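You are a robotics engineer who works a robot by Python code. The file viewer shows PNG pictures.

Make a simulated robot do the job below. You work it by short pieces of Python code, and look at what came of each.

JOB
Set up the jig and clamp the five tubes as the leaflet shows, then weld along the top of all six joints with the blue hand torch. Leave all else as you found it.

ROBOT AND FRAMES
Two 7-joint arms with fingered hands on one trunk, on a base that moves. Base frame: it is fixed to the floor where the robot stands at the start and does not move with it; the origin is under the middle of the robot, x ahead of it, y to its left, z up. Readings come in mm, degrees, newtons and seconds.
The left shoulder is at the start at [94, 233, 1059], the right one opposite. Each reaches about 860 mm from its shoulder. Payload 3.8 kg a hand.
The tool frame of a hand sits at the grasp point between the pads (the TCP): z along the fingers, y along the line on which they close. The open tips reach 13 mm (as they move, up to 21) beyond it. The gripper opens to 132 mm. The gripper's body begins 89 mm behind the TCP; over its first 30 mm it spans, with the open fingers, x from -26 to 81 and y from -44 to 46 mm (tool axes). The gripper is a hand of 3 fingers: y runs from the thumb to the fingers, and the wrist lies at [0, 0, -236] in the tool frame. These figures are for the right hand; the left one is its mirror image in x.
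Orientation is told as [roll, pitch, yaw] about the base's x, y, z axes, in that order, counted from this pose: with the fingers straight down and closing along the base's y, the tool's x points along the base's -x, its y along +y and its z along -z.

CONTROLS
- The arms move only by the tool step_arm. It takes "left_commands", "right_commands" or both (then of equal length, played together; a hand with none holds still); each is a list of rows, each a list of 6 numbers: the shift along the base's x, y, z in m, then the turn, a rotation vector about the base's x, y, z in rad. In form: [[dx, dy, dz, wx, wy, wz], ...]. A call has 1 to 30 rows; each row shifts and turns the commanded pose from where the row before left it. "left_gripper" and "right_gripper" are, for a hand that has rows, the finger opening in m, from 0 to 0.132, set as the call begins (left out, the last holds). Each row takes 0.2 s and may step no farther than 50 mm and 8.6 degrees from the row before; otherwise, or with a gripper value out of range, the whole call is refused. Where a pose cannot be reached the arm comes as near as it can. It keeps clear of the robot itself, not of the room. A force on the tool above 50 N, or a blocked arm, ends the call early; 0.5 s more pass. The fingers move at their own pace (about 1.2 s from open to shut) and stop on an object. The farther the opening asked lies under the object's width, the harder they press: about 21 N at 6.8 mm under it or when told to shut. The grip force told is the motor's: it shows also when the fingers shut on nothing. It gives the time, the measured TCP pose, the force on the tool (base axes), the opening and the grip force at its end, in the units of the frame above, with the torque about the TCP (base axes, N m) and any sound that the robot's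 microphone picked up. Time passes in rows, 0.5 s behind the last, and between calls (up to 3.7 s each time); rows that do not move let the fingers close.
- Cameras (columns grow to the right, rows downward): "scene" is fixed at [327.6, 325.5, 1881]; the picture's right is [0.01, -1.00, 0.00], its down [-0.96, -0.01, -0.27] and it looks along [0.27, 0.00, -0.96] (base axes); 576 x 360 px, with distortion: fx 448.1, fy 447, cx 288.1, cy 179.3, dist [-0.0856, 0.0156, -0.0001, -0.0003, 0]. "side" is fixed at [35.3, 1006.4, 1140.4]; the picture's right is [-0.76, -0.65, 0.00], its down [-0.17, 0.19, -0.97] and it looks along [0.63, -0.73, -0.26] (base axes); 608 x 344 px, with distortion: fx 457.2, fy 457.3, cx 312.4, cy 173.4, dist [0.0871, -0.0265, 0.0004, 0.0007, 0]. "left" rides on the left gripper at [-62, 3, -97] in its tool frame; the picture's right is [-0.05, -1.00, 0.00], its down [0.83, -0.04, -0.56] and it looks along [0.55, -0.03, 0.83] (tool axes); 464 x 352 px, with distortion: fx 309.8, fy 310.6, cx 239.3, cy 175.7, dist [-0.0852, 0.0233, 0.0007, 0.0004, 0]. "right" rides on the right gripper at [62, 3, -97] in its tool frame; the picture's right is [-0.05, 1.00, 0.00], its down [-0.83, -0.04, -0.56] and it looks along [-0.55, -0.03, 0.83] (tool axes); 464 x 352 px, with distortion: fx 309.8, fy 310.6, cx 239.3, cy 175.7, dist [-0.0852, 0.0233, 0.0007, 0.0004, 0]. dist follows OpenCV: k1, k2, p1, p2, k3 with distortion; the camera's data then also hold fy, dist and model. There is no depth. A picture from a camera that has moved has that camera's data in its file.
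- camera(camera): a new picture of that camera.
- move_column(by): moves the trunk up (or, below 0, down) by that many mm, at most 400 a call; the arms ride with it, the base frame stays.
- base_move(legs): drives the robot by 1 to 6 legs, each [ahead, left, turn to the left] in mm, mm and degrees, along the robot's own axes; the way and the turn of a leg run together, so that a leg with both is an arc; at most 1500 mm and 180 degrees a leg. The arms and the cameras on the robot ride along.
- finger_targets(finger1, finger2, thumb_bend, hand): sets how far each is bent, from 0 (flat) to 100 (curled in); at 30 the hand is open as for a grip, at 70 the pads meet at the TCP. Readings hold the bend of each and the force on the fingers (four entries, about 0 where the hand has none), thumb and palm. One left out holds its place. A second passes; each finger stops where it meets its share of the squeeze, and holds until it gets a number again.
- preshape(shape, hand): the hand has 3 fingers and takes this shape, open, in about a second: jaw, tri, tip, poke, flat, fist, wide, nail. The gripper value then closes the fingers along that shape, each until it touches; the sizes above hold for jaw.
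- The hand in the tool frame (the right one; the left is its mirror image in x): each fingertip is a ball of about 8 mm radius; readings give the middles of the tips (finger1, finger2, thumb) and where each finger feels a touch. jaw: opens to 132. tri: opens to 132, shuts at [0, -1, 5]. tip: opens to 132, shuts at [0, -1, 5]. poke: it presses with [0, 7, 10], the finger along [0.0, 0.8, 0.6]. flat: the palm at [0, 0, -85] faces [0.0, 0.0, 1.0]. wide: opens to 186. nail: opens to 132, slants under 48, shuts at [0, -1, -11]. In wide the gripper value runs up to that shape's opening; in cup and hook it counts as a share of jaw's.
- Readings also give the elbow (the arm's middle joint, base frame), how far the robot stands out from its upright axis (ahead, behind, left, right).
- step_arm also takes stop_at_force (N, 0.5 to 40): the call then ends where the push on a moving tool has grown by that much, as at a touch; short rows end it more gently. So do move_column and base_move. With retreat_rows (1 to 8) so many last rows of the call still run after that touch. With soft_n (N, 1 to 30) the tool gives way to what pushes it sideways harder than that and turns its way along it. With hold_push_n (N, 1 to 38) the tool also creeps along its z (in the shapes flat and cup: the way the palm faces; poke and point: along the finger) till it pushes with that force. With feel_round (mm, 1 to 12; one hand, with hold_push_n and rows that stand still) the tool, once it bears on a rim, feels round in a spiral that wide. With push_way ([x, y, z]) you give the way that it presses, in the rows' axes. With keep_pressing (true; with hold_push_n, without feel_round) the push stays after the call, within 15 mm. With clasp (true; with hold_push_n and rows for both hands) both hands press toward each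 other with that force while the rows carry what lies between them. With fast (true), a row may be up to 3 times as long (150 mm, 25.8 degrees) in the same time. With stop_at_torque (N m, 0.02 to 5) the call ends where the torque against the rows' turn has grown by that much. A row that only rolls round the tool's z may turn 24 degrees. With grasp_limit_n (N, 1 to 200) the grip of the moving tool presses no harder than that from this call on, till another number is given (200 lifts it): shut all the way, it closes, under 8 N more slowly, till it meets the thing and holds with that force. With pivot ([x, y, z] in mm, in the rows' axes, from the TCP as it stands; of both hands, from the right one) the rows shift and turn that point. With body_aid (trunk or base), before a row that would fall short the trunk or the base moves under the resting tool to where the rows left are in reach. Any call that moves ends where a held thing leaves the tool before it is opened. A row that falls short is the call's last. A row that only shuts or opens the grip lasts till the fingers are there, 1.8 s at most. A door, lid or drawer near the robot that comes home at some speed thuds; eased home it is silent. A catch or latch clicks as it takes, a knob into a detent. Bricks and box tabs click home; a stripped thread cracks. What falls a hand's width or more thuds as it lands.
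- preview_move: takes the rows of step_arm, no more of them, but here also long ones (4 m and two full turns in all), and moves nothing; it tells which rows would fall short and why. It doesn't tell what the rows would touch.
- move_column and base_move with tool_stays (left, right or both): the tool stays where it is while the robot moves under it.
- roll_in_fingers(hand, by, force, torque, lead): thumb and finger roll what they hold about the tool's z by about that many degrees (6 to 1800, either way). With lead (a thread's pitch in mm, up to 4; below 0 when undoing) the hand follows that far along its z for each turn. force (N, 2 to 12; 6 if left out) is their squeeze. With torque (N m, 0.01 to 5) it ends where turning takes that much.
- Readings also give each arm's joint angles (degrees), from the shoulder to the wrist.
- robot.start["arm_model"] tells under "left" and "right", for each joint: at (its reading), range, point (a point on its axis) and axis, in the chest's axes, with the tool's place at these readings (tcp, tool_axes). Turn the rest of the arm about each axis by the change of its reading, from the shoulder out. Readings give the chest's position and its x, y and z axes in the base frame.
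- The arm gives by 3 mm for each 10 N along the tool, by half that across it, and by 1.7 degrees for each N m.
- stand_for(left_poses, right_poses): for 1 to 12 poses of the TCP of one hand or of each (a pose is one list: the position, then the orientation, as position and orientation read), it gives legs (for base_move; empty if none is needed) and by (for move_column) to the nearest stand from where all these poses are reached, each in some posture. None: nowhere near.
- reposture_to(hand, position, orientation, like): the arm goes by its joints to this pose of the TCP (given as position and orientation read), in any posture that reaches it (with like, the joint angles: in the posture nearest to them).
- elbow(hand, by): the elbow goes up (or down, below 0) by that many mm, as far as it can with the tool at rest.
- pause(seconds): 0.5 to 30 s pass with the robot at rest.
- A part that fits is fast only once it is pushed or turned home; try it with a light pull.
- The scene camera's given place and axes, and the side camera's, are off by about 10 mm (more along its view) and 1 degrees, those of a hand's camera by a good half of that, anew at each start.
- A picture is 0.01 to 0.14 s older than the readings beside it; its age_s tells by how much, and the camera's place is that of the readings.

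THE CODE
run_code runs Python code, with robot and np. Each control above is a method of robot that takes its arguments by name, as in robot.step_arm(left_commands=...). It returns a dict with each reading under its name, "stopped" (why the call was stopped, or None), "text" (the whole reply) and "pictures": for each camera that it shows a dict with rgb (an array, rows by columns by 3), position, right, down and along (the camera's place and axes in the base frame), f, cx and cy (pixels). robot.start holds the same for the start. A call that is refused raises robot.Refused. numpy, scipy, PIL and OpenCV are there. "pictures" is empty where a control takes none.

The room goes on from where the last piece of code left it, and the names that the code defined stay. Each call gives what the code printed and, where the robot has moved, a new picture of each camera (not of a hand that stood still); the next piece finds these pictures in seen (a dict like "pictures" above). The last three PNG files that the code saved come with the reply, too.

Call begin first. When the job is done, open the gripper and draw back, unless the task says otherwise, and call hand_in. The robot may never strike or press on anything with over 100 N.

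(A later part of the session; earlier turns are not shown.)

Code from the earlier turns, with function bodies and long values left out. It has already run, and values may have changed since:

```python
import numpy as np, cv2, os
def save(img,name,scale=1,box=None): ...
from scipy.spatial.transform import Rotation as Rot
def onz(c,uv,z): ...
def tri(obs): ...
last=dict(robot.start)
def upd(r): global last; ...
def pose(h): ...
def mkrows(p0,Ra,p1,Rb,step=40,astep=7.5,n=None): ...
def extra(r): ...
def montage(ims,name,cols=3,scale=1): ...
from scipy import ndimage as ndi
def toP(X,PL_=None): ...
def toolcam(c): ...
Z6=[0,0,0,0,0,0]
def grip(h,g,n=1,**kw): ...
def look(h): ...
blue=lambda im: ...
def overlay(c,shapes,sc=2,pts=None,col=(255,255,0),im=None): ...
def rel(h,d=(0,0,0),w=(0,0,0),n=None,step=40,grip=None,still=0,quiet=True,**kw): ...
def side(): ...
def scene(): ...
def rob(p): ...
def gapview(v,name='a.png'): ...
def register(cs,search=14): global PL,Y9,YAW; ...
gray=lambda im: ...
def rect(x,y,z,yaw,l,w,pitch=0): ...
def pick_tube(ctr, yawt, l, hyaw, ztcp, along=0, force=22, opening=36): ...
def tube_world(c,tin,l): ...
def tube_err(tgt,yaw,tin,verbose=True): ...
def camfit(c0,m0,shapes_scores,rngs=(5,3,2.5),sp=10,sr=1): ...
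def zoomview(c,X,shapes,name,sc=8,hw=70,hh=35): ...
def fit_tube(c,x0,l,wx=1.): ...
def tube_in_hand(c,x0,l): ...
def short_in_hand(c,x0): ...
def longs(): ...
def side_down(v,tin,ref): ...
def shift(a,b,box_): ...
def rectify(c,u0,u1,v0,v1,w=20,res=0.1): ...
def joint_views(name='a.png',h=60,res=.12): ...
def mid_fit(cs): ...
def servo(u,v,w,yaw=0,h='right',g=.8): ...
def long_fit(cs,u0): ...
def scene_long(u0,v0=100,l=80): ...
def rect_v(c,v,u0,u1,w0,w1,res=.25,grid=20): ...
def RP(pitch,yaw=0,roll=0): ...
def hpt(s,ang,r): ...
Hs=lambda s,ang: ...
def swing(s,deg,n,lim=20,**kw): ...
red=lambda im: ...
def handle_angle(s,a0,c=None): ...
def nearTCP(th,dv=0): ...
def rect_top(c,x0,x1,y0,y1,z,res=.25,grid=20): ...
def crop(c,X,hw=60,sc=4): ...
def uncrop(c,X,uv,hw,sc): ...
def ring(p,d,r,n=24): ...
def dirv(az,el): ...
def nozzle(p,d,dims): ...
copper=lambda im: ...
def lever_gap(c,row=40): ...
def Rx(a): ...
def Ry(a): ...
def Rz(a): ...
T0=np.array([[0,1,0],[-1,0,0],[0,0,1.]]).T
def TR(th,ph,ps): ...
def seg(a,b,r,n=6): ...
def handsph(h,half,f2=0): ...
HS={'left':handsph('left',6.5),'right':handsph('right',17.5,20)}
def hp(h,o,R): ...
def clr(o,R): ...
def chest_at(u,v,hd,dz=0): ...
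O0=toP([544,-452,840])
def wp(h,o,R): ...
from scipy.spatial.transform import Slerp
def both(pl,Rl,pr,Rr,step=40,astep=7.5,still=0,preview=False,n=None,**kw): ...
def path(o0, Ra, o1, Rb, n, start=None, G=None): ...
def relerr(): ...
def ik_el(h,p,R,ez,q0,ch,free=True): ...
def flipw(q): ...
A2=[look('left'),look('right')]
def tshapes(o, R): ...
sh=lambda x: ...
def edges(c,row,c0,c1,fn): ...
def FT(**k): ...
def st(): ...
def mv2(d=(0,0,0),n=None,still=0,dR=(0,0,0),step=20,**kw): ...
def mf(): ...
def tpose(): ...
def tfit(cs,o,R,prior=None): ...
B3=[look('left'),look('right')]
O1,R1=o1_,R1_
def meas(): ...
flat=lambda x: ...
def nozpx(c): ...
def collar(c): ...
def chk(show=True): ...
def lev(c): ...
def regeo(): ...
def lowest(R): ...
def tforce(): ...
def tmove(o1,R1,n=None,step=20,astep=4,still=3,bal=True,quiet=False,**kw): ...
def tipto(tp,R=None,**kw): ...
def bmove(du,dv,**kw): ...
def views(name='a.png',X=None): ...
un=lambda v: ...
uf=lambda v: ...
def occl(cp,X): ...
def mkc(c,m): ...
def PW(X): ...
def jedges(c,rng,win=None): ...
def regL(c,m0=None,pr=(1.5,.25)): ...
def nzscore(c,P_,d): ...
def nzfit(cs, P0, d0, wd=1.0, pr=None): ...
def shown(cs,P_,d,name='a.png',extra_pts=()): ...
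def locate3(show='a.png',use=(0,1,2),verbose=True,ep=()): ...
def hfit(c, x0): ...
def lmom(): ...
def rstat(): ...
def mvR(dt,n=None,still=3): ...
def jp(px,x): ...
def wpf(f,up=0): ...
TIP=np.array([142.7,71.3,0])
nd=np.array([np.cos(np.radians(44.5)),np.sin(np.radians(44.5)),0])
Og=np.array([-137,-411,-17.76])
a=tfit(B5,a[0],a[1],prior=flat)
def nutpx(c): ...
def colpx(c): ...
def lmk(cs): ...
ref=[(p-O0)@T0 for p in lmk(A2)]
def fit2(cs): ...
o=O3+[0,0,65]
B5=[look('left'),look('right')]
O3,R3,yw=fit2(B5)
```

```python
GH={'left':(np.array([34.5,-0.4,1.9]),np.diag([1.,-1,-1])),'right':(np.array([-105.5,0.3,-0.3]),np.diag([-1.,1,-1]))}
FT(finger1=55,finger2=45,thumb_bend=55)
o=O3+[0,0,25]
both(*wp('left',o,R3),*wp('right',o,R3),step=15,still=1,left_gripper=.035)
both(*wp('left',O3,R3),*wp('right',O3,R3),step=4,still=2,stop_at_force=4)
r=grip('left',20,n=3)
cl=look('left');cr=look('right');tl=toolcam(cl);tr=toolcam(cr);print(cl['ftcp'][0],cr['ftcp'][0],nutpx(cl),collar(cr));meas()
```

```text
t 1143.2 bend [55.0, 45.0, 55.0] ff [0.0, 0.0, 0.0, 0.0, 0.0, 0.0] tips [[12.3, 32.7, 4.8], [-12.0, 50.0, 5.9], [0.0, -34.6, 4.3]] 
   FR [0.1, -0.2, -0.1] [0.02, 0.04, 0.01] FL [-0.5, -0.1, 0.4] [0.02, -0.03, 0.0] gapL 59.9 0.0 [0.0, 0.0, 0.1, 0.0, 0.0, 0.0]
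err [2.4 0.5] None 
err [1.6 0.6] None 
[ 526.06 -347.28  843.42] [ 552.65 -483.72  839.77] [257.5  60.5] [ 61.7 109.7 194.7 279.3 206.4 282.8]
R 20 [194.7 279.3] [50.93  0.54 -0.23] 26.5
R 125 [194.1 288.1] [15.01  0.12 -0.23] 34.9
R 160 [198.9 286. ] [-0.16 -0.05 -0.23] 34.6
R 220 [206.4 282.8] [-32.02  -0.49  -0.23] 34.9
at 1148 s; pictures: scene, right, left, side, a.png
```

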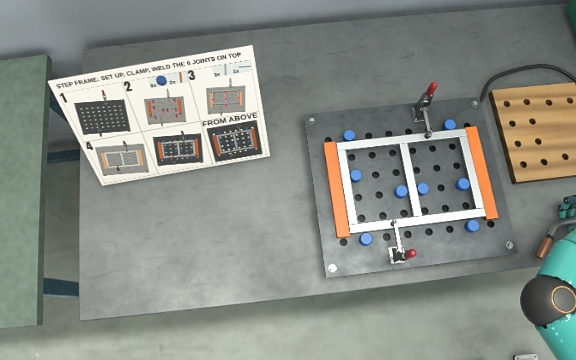

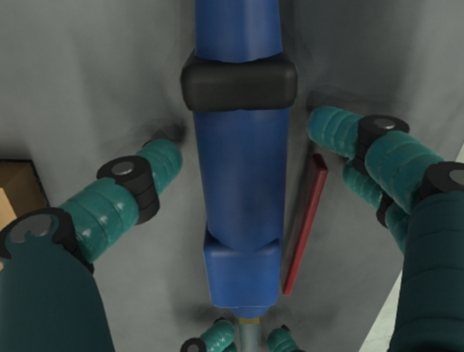

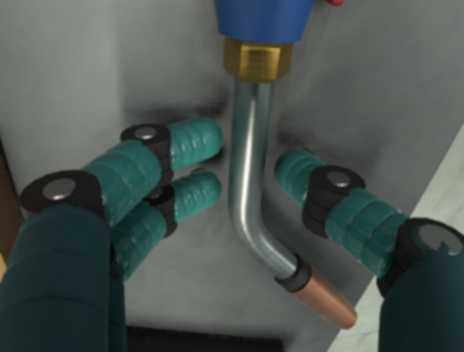

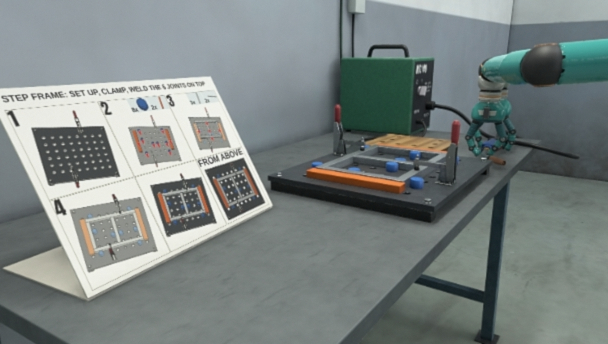

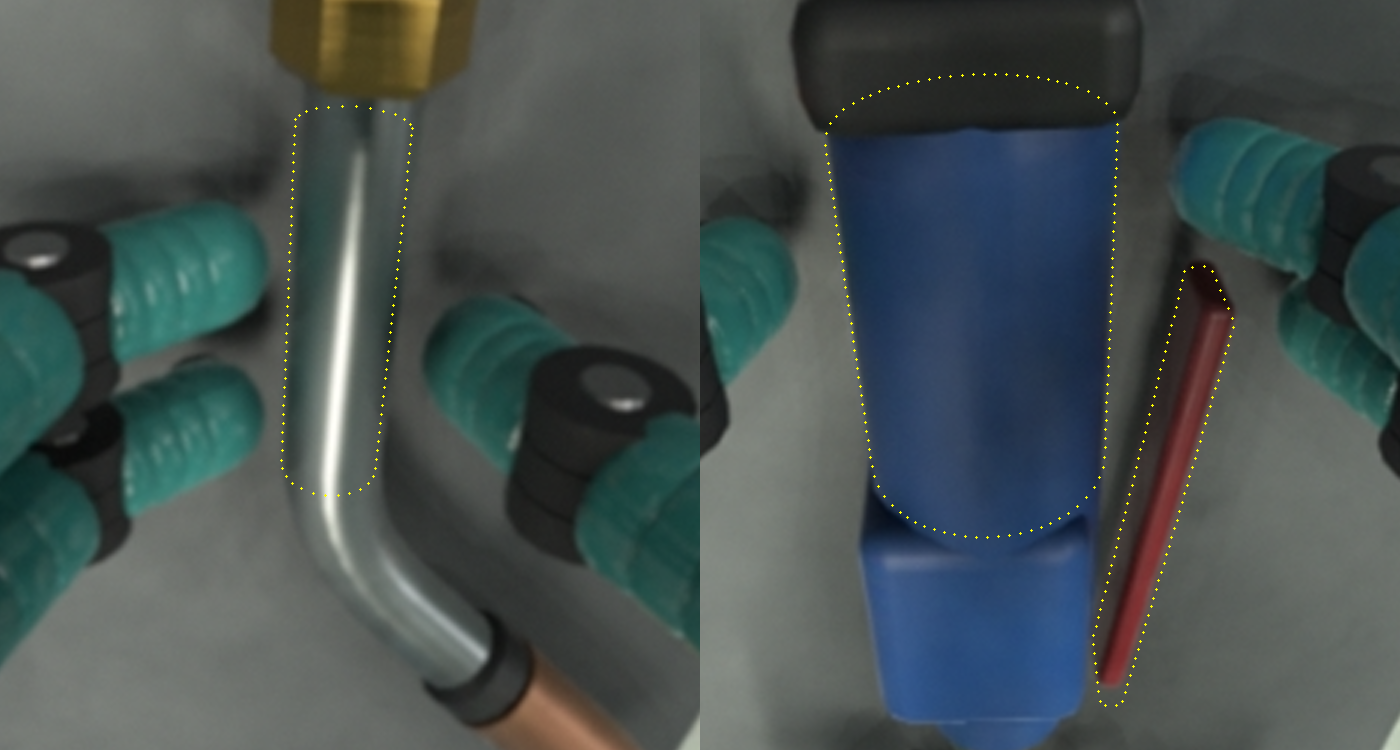

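```python
rel('left',[0,0,-1.5],still=1)
r=grip('left',0,n=4);st();print(last.get('left_touch'))
FT(finger1=58.5,thumb_bend=59)
FT(finger1=63,thumb_bend=62.2);print(last.get('right_touch'))
G0={h:look(h) for h in('left','right')}
PICK={h:G0[h]['ftcp'] for h in G0};print(PICK['left'][0],PICK['right'][0]);chk(False)
r=mv2((0,0,15),n=5,still=4);rstat();chk(False)
upd(robot.pause(seconds=3));rstat();chk(True);regeo()
```

```text
t 1150.0 bend [55.0, 45.0, 55.0] ff [0.1, 0.1, 0.1, 0.1, 0.1, 0.0] tips [[12.3, 32.7, 4.8], [-12.0, 50.0, 5.9], [0.0, -34.6, 4.3]] 
   FR [-0.5, 1.0, -1.1] [0.03, 0.01, -0.02] FL [-1.0, -0.8, 0.0] [0.0, -0.07, 0.0] gapL 11.0 20.9 [9.8, 8.6, 0.0, 0.0, 18.7, 0.1]
[[-11.5, 5.9, 4.1], [11.7, 5.5, 5.1], [0.8, -8.3, 3.3]]
t 1150.9 bend [58.0, 45.0, 58.0] ff [0.1, 0.1, 0.1, 0.0, 0.1, 0.1] tips [[11.7, 27.7, 4.8], [-12.0, 50.0, 5.9], [0.4, -28.3, 4.4]] 
   FR [-0.5, -0.2, -0.1] [0.0, -0.05, 0.02] FL [-0.5, 0.2, 0.2] [-0.01, 0.0, 0.03] gapL 11.0 21.0 [9.8, 8.5, 0.0, 0.1, 18.9, 0.1]
t 1152.2 bend [61.0, 45.0, 62.0] ff [8.9, 0.0, 0.1, 0.0, 11.1, 0.1] tips [[12.3, 23.2, 6.3], [-12.0, 50.0, 5.9], [0.8, -23.4, 4.7]] 
   FR [1.7, 0.1, 1.6] [-0.02, 0.04, -0.08] FL [-1.2, -0.1, 0.9] [0.01, 0.01, 0.02] gapL 11.0 21.0 [9.8, 8.7, 0.0, 0.0, 19.0, 0.1]
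[[12.0, 18.6, 5.5], None, [-0.2, -16.4, 4.6]]
[ 525.48 -347.18  841.19] [ 554.62 -483.66  840.41]
nozzle [ 328.5  304.1 1646. ] handle [ 60.7 108.6 196.  280.5 208.1 284.7] touchR [[12.0, 18.6, 5.5], None, [-0.2, -16.4, 4.6]] touchL [[-12.4, 5.9, 4.9], [11.2, 5.4, 3.8], [0.5, -8.5, 3.2]]
FL [-1.2  1.  -2.9] FR [-0.1 -0.5 -2.9] ML(tool) [ 0.02 -0.01 -0.02] ff [9.2, 0.0, 0.0, 0.0, 10.5] [9.4, 8.6, 0.0, 0.1, 18.9] gapL 10.8 touch [[11.8, 17.7, 5.4], None, [0.2, -16.4, 4.1]]
nozzle [ 328.4  304.2 1678. ] handle [ 59.8 107.7 197.4 281.5 207.9 284.7] touchR [[11.8, 17.7, 5.4], None, [0.2, -16.4, 4.1]] touchL [[-12.2, 6.5, 4.5], [11.0, 5.7, 4.2], [0.0, -8.2, 3.8]]
FL [-0.7  0.9 -2.7] FR [-0.3 -0.6 -3. ] ML(tool) [-0.    0.02 -0.02] ff [9.2, 0.1, 0.0, 0.1, 10.3] [9.4, 8.7, 0.0, 0.0, 18.9] gapL 10.7 touch [[11.9, 18.6, 6.2], None, [0.0, -17.0, 4.3]]
nozzle [ 328.4  304.3 1703. ] handle [ 59.7 107.5 197.5 281.5 207.9 284.6] touchR [[11.9, 18.6, 6.2], None, [0.0, -17.0, 4.3]] touchL [[-11.2, 5.9, 5.1], [10.3, 5.0, 4.1], [-0.2, -8.8, 4.2]]
[-105.53    0.86   -0.96]
at 1157 s; pictures: scene, right, left, side, a.png
```

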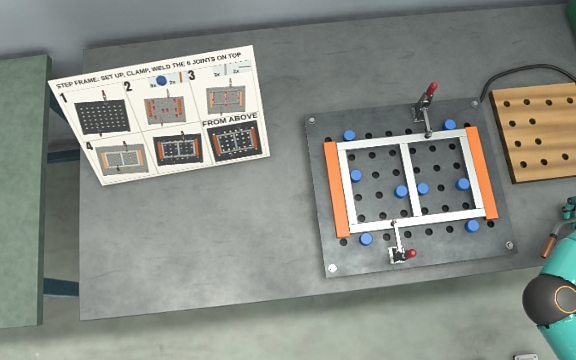

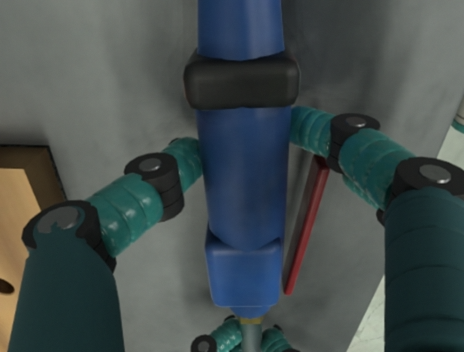

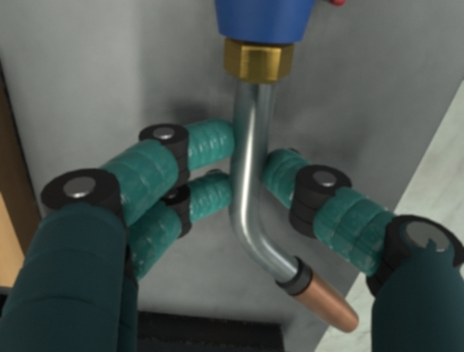

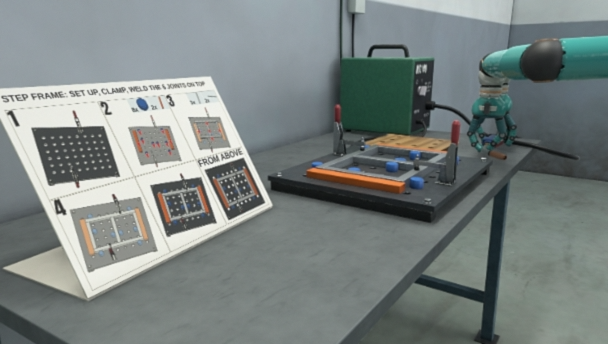

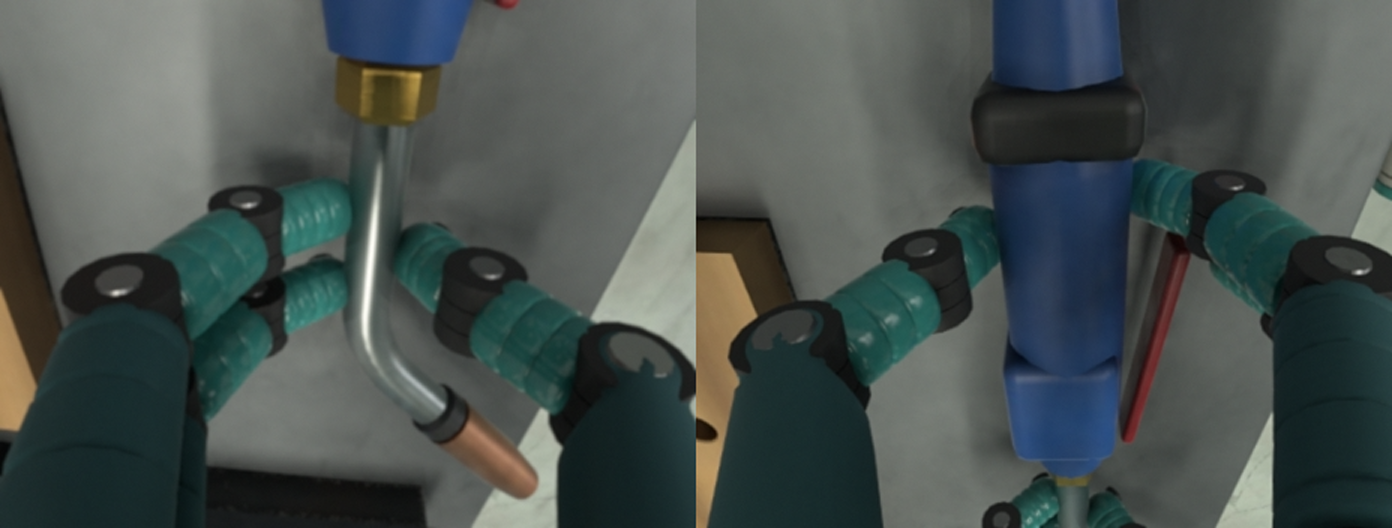

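```python
RW=TR(56,12,0);sl=Slerp([0,1],Rot.from_matrix([T0,RW]))
def wpf(f,up=0,v=-425):
    R=sl(f).as_matrix();return np.array([-137+45*f,v,-37.3+28+up-lowest(R)]),R
for f in(.2,.4,.6,.8,1):
    r=tmove(*wpf(f,5),step=10,astep=3,quiet=True);rstat();chk(False)
    if r['stopped']:break
chk();
```

```text
FL [-0.1  1.  -1.4] FR [ 0.8  1.3 -4.8] ML(tool) [-0.02 -0.04 -0.01] ff [9.6, 0.0, 0.1, 0.1, 8.9] [9.5, 9.2, 0.0, 0.0, 19.5] gapL 10.5 touch [[11.2, 18.9, 5.7], None, [0.4, -16.1, 2.7]]
nozzle [ 327.2  307.8 1644. ] handle [ 58.6 106.5 200.  283.4 209.1 285.1] touchR [[11.2, 18.9, 5.7], None, [0.4, -16.1, 2.7]] touchL [[-11.2, 4.9, 5.0], [11.2, 5.9, 4.3], [0.2, -8.1, 3.7]]
FL [-0.7  0.5 -0.5] FR [ 2.2  3.3 -5.3] ML(tool) [-0.02  0.    0.02] ff [10.3, 0.1, 0.1, 0.1, 7.8] [9.3, 9.3, 0.0, 0.1, 19.2] gapL 10.5 touch [[11.9, 20.2, 6.1], None, [-0.3, -15.2, 2.5]]
nozzle [ 326.5  307.8 1732. ] handle [ 59.2 107.2 205.8 289.  210.1 286.3] touchR [[11.9, 20.2, 6.1], None, [-0.3, -15.2, 2.5]] touchL [[-11.5, 6.6, 4.4], [10.8, 6.4, 4.4], [-0.9, -8.1, 3.0]]
FL [ 1.5  1.  -0.9] FR [ 1.7  2.9 -3. ] ML(tool) [ 0.04  0.03 -0.  ] ff [10.2, 0.0, 0.0, 0.0, 7.8] [9.4, 9.2, 0.0, 0.0, 19.5] gapL 10.5 touch [[11.8, 19.8, 5.5], None, [-0.7, -14.1, 2.9]]
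nozzle [ 326.2  307.4 1810. ] handle [ 59.3 107.3 205.5 289.1 211.3 287.2] touchR [[11.8, 19.8, 5.5], None, [-0.7, -14.1, 2.9]] touchL [[-12.3, 6.6, 5.7], [12.0, 5.6, 4.4], [-1.0, -8.4, 4.5]]
FL [ 1.9  0.7 -0.4] FR [ 2.8  3.2 -1.9] ML(tool) [ 0.05 -0.01 -0.02] ff [10.6, 0.0, 0.0, 0.0, 8.0] [9.7, 9.2, 0.0, 0.0, 19.7] gapL 10.5 touch [[12.0, 20.1, 5.6], None, [-0.5, -14.3, 3.9]]
nozzle [ 326.  308. 1651.] handle [ 60.2 108.3 206.1 290.2 211.2 288.8] touchR [[12.0, 20.1, 5.6], None, [-0.5, -14.3, 3.9]] touchL [[-12.5, 6.3, 4.5], [12.4, 6.2, 4.1], [-0.1, -7.9, 3.7]]
FL [ 3.1  0.4 -0.1] FR [ 2.8  3.2 -0.6] ML(tool) [-0.    0.04 -0.  ] ff [10.4, 0.1, 0.0, 0.1, 7.9] [9.8, 9.1, 0.0, 0.1, 19.4] gapL 10.4 touch [[12.6, 20.0, 6.1], None, [0.3, -14.1, 3.0]]
nozzle [ 326.9  309.8 1681. ] handle [ 60.5 108.8 206.2 289.6 212.3 289.5] touchR [[12.6, 20.0, 6.1], None, [0.3, -14.1, 3.0]] touchL [[-11.5, 6.5, 4.9], [11.3, 5.9, 4.1], [-0.5, -8.4, 4.4]]
nozzle [ 326.8  309.8 1731. ] handle [ 60.5 108.8 206.2 289.7 212.3 289.5] touchR [[12.6, 20.0, 6.1], None, [0.3, -14.1, 3.0]] touchL [[-11.5, 6.5, 4.9], [11.3, 5.9, 4.1], [-0.5, -8.4, 4.4]]
at 1168 s; pictures: scene, right, left, side, a.png
```

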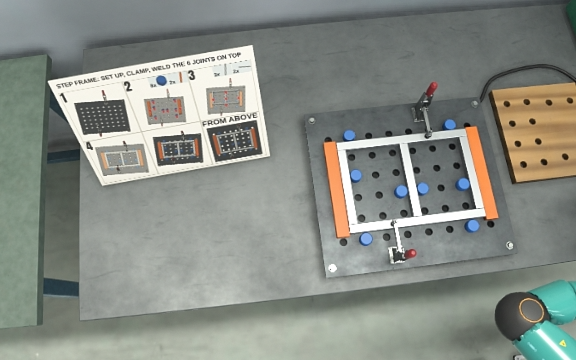

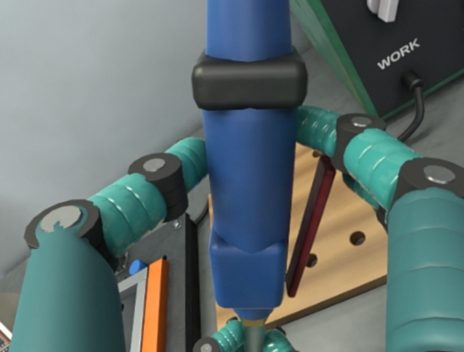

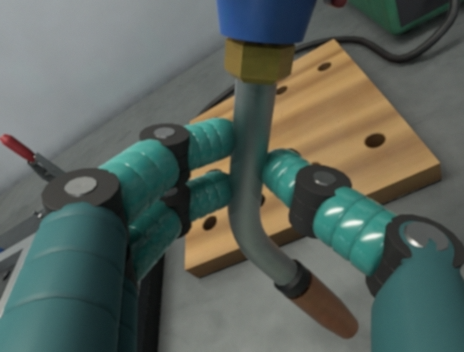

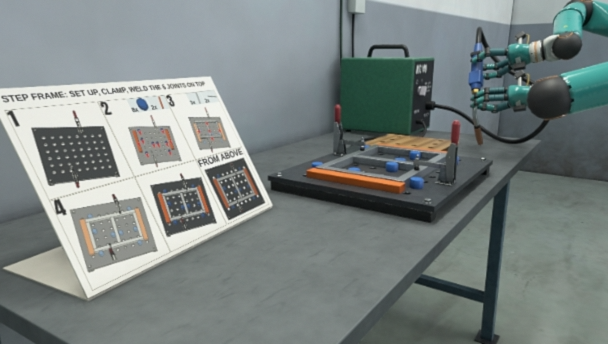

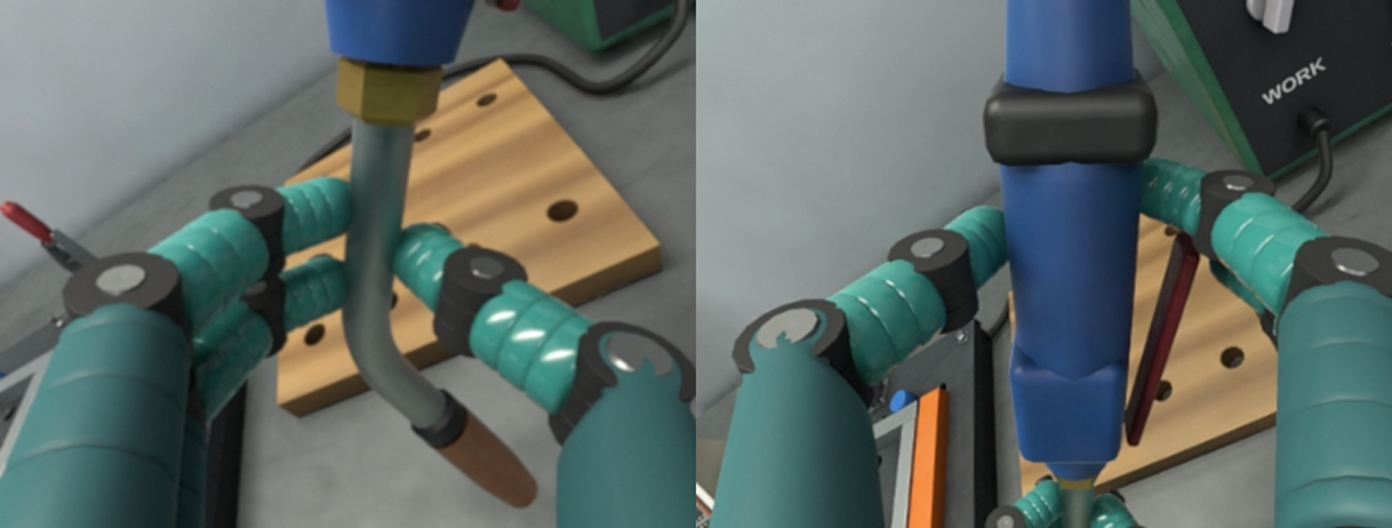

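```python
r=mv2((0,0,40),n=5,still=3);rstat();chk(False)
FT(finger2=53.5);c=chk(False);upd(robot.pause(seconds=.6));rstat();c=chk(False);print(lev(c[1]))
FT(finger2=47);c2=chk(False);r=upd(robot.pause(seconds=1));print(extra(r));rstat();c2=chk(False);print(lev(c2[1]))
montage([c[1]['rgb'],c2[1]['rgb']],'a.png',2,1.5)
```

```text
FL [ 2.9  0.4 -0.2] FR [ 3.1  3.2 -0.5] ML(tool) [ 0.02  0.03 -0.  ] ff [10.5, 0.0, 0.0, 0.0, 7.8] [9.8, 9.2, 0.1, 0.1, 19.3] gapL 10.4 touch [[12.3, 20.0, 6.3], None, [-0.7, -14.2, 2.7]]
nozzle [ 326.5  308.9 1678. ] handle [ 61.4 109.7 206.3 289.8 212.1 289.7] touchR [[12.3, 20.0, 6.3], None, [-0.7, -14.2, 2.7]] touchL [[-11.9, 5.4, 5.4], [11.0, 6.1, 4.6], [0.2, -8.2, 4.0]]
t 1170.6 bend [60.0, 52.0, 62.0] ff [6.5, 2.0, 0.1, 0.0, 4.9, 0.0] tips [[12.5, 23.3, 6.1], [-12.1, 37.3, 6.7], [0.4, -24.0, 4.2]] 
   FR [0.1, -0.9, -3.5] [0.13, 0.04, -0.07] FL [-0.1, 2.4, -4.1] [-0.03, 0.07, -0.08] gapL 10.4 21.0 [9.7, 9.6, 0.0, 0.1, 19.4, 0.1]
nozzle [ 329.2  321.6 2095. ] handle [ 63.  110.2 199.3 281.  209.7 286. ] touchR [[11.7, 18.2, 6.1], [-11.1, 31.8, 4.9], [0.1, -16.7, 4.3]] touchL [[-11.6, 7.8, 5.1], [11.7, 7.5, 3.9], [-0.4, -7.2, 3.2]]
FL [ 4.4  0.5 -0.2] FR [ 1.6  3.5 -0.9] ML(tool) [0.01 0.05 0.02] ff [6.9, 2.7, 0.0, 0.1, 6.2] [9.6, 9.2, 0.1, 0.0, 19.1] gapL 10.4 touch [[12.0, 20.0, 5.7], [-11.9, 28.6, 5.5], [-0.1, -15.4, 2.9]]
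nozzle [ 327.1  318.6 1942. ] handle [ 63.5 110.9 204.7 287.1 212.1 288.5] touchR [[12.0, 20.0, 5.7], [-11.9, 28.6, 5.5], [-0.1, -15.4, 2.9]] touchL [[-11.4, 6.7, 5.0], [10.6, 5.3, 4.0], [0.3, -6.8, 2.3]]
(np.int64(303), np.int64(313))
t 1172.8 bend [58.0, 47.0, 60.0] ff [4.5, 0.0, 0.1, 0.0, 0.9, 0.0] tips [[12.6, 27.3, 6.1], [-12.0, 46.3, 4.1], [0.0, -21.5, 2.3]] 
   FR [-0.5, -2.3, -2.9] [0.09, 0.02, -0.02] FL [0.4, 1.3, -2.9] [0.02, 0.13, -0.06] gapL 10.4 21.0 [9.9, 10.2, 0.1, 0.1, 19.8, 0.0]
nozzle [ 323.2  325.8 1975. ] handle [ 57.6 103.3 213.9 293.1 213.3 290.6] touchR [[12.2, 21.8, 7.5], None, [0.2, -13.1, 3.4]] touchL [[-12.1, 7.1, 5.2], [11.5, 6.6, 5.0], [0.4, -7.3, 3.2]]

FL [ 4.   0.4 -0.4] FR [ 1.9  3.3 -0.2] ML(tool) [0.13 0.13 0.01] ff [4.7, 0.1, 0.1, 0.1, 1.8] [10.2, 10.7, 0.0, 0.1, 20.8] gapL 10.5 touch [[11.7, 23.0, 6.8], None, [-0.2, -11.7, 5.9]]
nozzle [ 318.3  328.3 1842. ] handle [ 56.8 102.1 216.9 295.1 213.3 291. ] touchR [[11.7, 23.0, 6.8], None, [-0.2, -11.7, 5.9]] touchL [[-10.7, 6.9, 4.8], [12.3, 7.0, 3.6], [0.2, -6.5, 3.0]]
(np.int64(300), np.int64(334))
at 1174 s; pictures: scene, right, left, side, a.png
```

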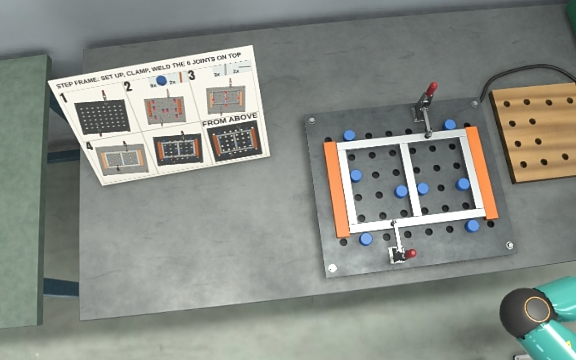

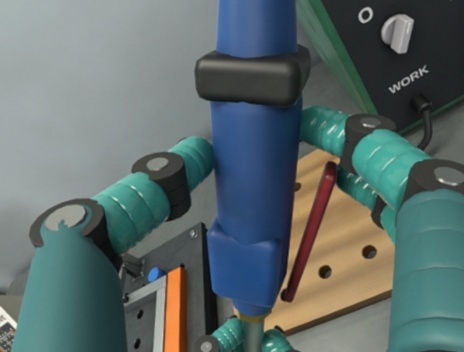

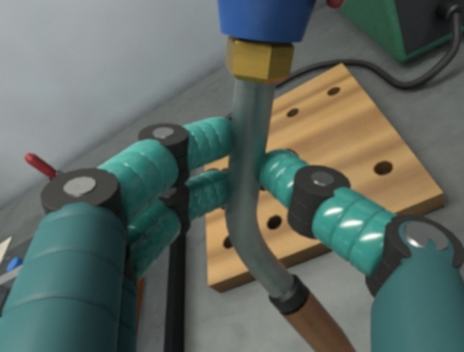

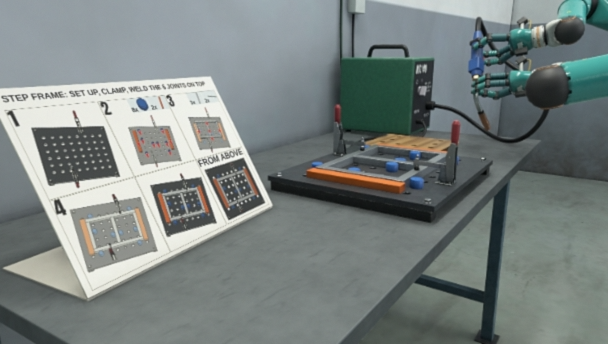

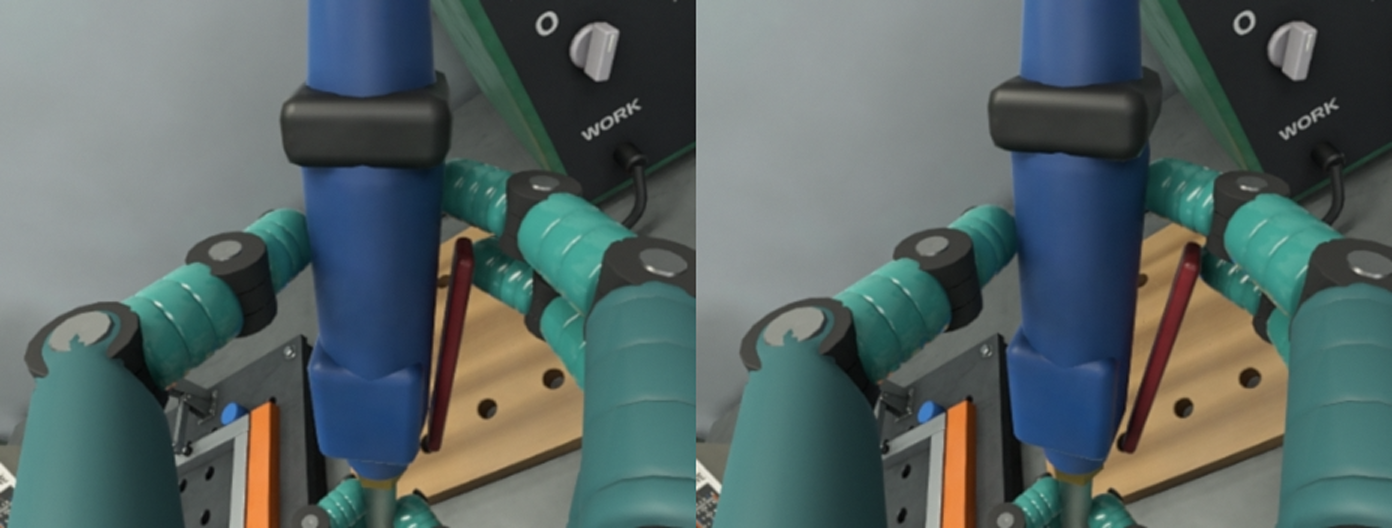

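```python
def rollR(deg,piv,dt=(0,0,0),n=None):
    p,R=pose('right');ax=-R[:,0];n=n or max(1,int(abs(deg)/1.5))
    c=p+R@np.array([0,*piv]);Q=Rot.from_rotvec(ax*np.radians(deg)).as_matrix()
    rows=[];pv,Rv=p,R
    for k in range(1,n+1):
        Qk=Rot.from_rotvec(ax*np.radians(deg*k/n)).as_matrix();pn=c+Qk@(p-c)+Qk@R@np.array(dt,float)*k/n;Rn=Qk@R
        rows+=mkrows(pv,Rv,pn,Rn,n=1);pv,Rv=pn,Rn
    r=upd(robot.step_arm(left_commands=[Z6]*(n+3),right_commands=rows+[Z6]*3))
    if r['stopped'] or extra(r): print('!!',r['stopped'],extra(r))
    rstat();return r
ims=[]
x,e,n,im=hfit(look('right'),[5.5,5,2,0]);print(x,e);ims.append(im)
for k in range(2):
    rollR(9,x[:2]);x,e,n,im=hfit(look('right'),[x[0],x[1]-2.5,2,0]);print(x,e,last['right_fingertips']);ims.append(im)
montage(ims+[overlay(look('left'),[],2)],'a.png',2,.75)
```

```text
[5.14 5.44 3.27 1.29] 0.21154144317641835
FL [ 4.4  0.3 -0.5] FR [ 1.7  3.6 -0.8] ML(tool) [0.16 0.05 0.03] ff [4.9, 0.0, 0.0, 0.1, 1.7] [10.2, 10.4, 0.1, 0.0, 19.8] gapL 9.4 touch [[11.6, 23.5, 6.8], None, [0.1, -11.6, 6.2]]
[5.37 4.47 3.61 0.06] 0.2298060328729516 [[11.5, 29.5, 6.2], [-12.0, 46.3, 4.1], [-0.5, -19.9, 3.8]]
!! stopped in row 8 (right hand): the held thing left the tool; the commanded pose is now the measured one stopped in row 8 (right hand): the held thing left the tool; the commanded pose is now the measured one
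FL [ 9.1  5.  -4.2] FR [ 0.  -0.2  0.1] ML(tool) [0.11 0.08 0.68] ff [0.1, 0.1, 0.1, 0.0, 0.1] [0.1, 8.5, 0.0, 0.0, 13.5] gapL 2.0 touch [[11.6, 23.5, 6.8], None, [0.1, -11.6, 6.2]]
[ 5.38 -4.2   2.05  0.01] 0.2858662861925205 [[12.1, 19.4, 4.0], [-11.4, 45.5, 4.6], [0.0, -22.5, 4.5]]
at 1178 s; pictures: scene, right, left, side, a.png
```

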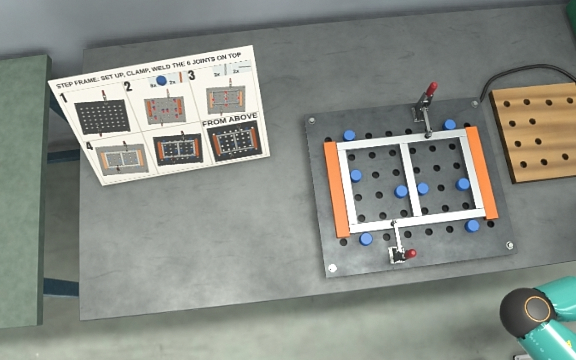

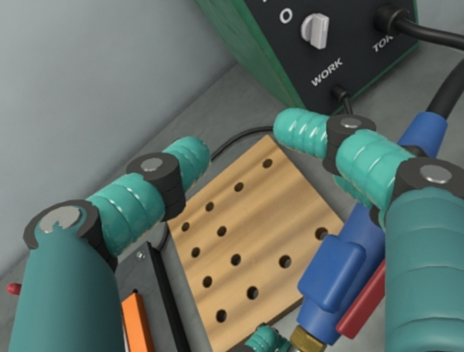

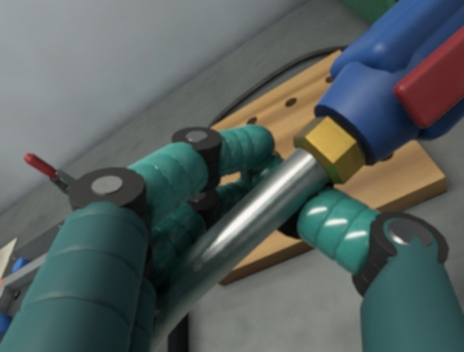

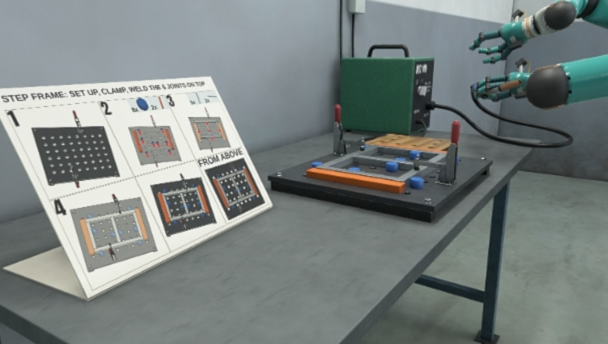

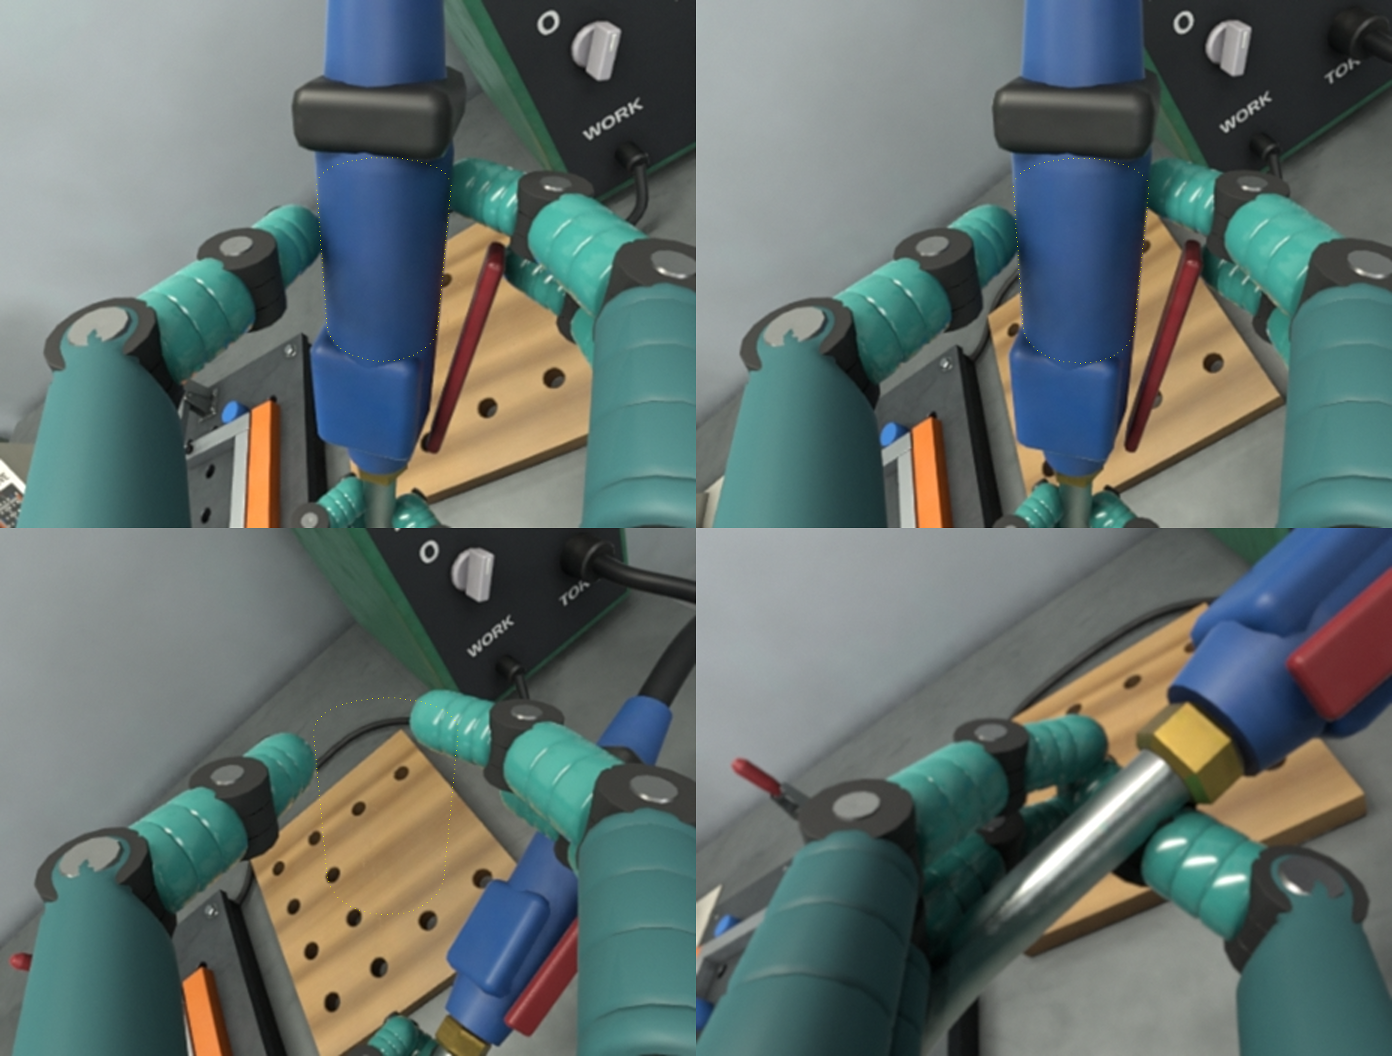

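```python
cl,cr,cd=look('left'),look('right'),side()
nut,e=tri([(cl,(330,150)),(cr,(311,345))]);print(toP(nut),e)
save(cd['rgb'],'b.png',5,(420,0,608,200))
save(np.hstack([cl['rgb'],cr['rgb']]),'a.png',1.5)
print(toP(pose('left')[0]),toP(pose('right')[0]),last['left_force'],last['left_moment'],last['left_touch'])
```

```text
[-116.8  -436.81  160.76] [array([-0.2,  0. ]), array([ 0.1, -0. ])]
[-100.59 -406.09  155.14] [ -70.75 -481.06  275.84] [-1.2, -0.2, -6.3] [0.63, 0.21, -0.19] [None, [17.9, 31.6, -47.8], [-6.0, -24.3, -17.7]]
at 1179 s; pictures: b.png, a.png
```

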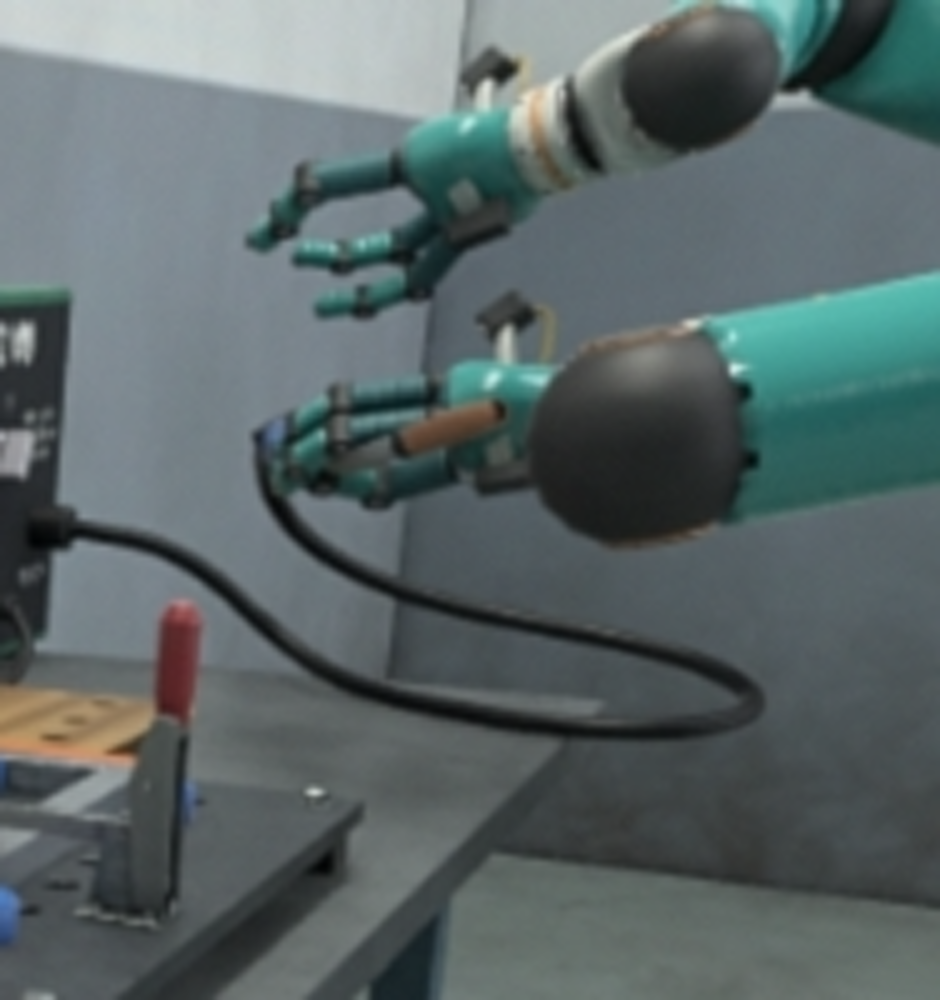

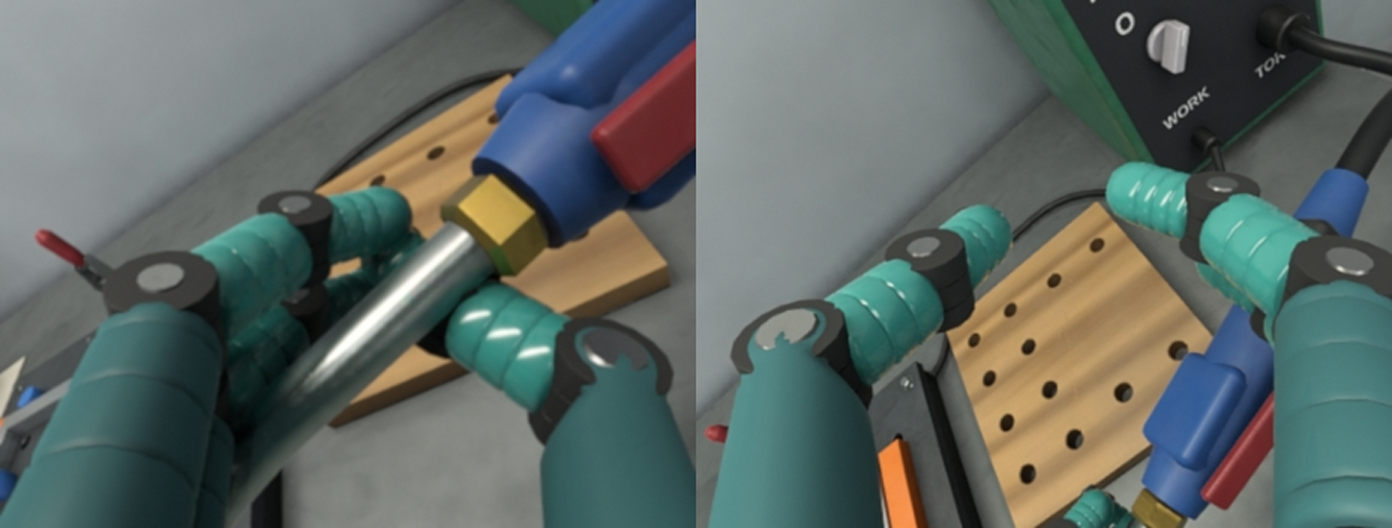

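```python
rear,e=tri([(cr,(432,116)),(cd,(420+268/5,435/5))]);print('rear',toP(rear),e)
def lowL():
    p,R=pose('left');X=toP(HS['left'][:,:3]@R.T+p);ok=X[:,0]>-236-HS['left'][:,3];return (X[ok,2]-HS['left'][ok,3]).min()+37.3
print('left lowest above table',lowL(),toP(last['left_elbow']))
prof=np.array([1,2,3,4,5,6,6,6,6,6,5,4,3,2,1.]);prof/=prof.sum()
for dz in(65,50):
    r=upd(robot.step_arm(left_commands=[[0,0,-dz*k/1000,0,0,0] for k in prof]+[Z6]*2))
    print(r['stopped'],extra(r),lowL(),toP(last['left_elbow']),last['left_force'],last['left_moment'],last['left_touch'],last['left_joint angles'])
    if r['stopped']: break
cl,cr,cd=look('left'),look('right'),side()
save(cd['rgb'],'b.png',5,(420,20,608,220));save(np.hstack([cl['rgb'],cr['rgb']]),'a.png',1.5)
```

```text
rear [ -40.38 -597.53  154.53] [array([-1.9, -1.2]), array([0.4, 0.2])]
left lowest above table 157.69762247202635 [-321.82 -105.97  198.74]
None  94.15764552247485 [-332.56 -108.06  165.04] [-1.3, -1.0, -7.7] [0.59, 0.23, -0.08] [None, [17.8, 31.1, -48.7], [-6.6, -23.5, -18.0]] [80.7, 48.8, -73.7, 127.4, -9.1, -94.6, 147.1]
None  43.02846579678378 [-340.55 -113.11  135.74] [-0.4, -0.1, -4.9] [0.46, 0.2, -0.14] [None, [17.8, 30.9, -46.4], [-4.9, -20.1, -17.9]] [76.2, 46.8, -77.6, 122.6, -16.0, -91.4, 150.8]
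at 1186 s; pictures: scene, left, side, b.png, a.png
```

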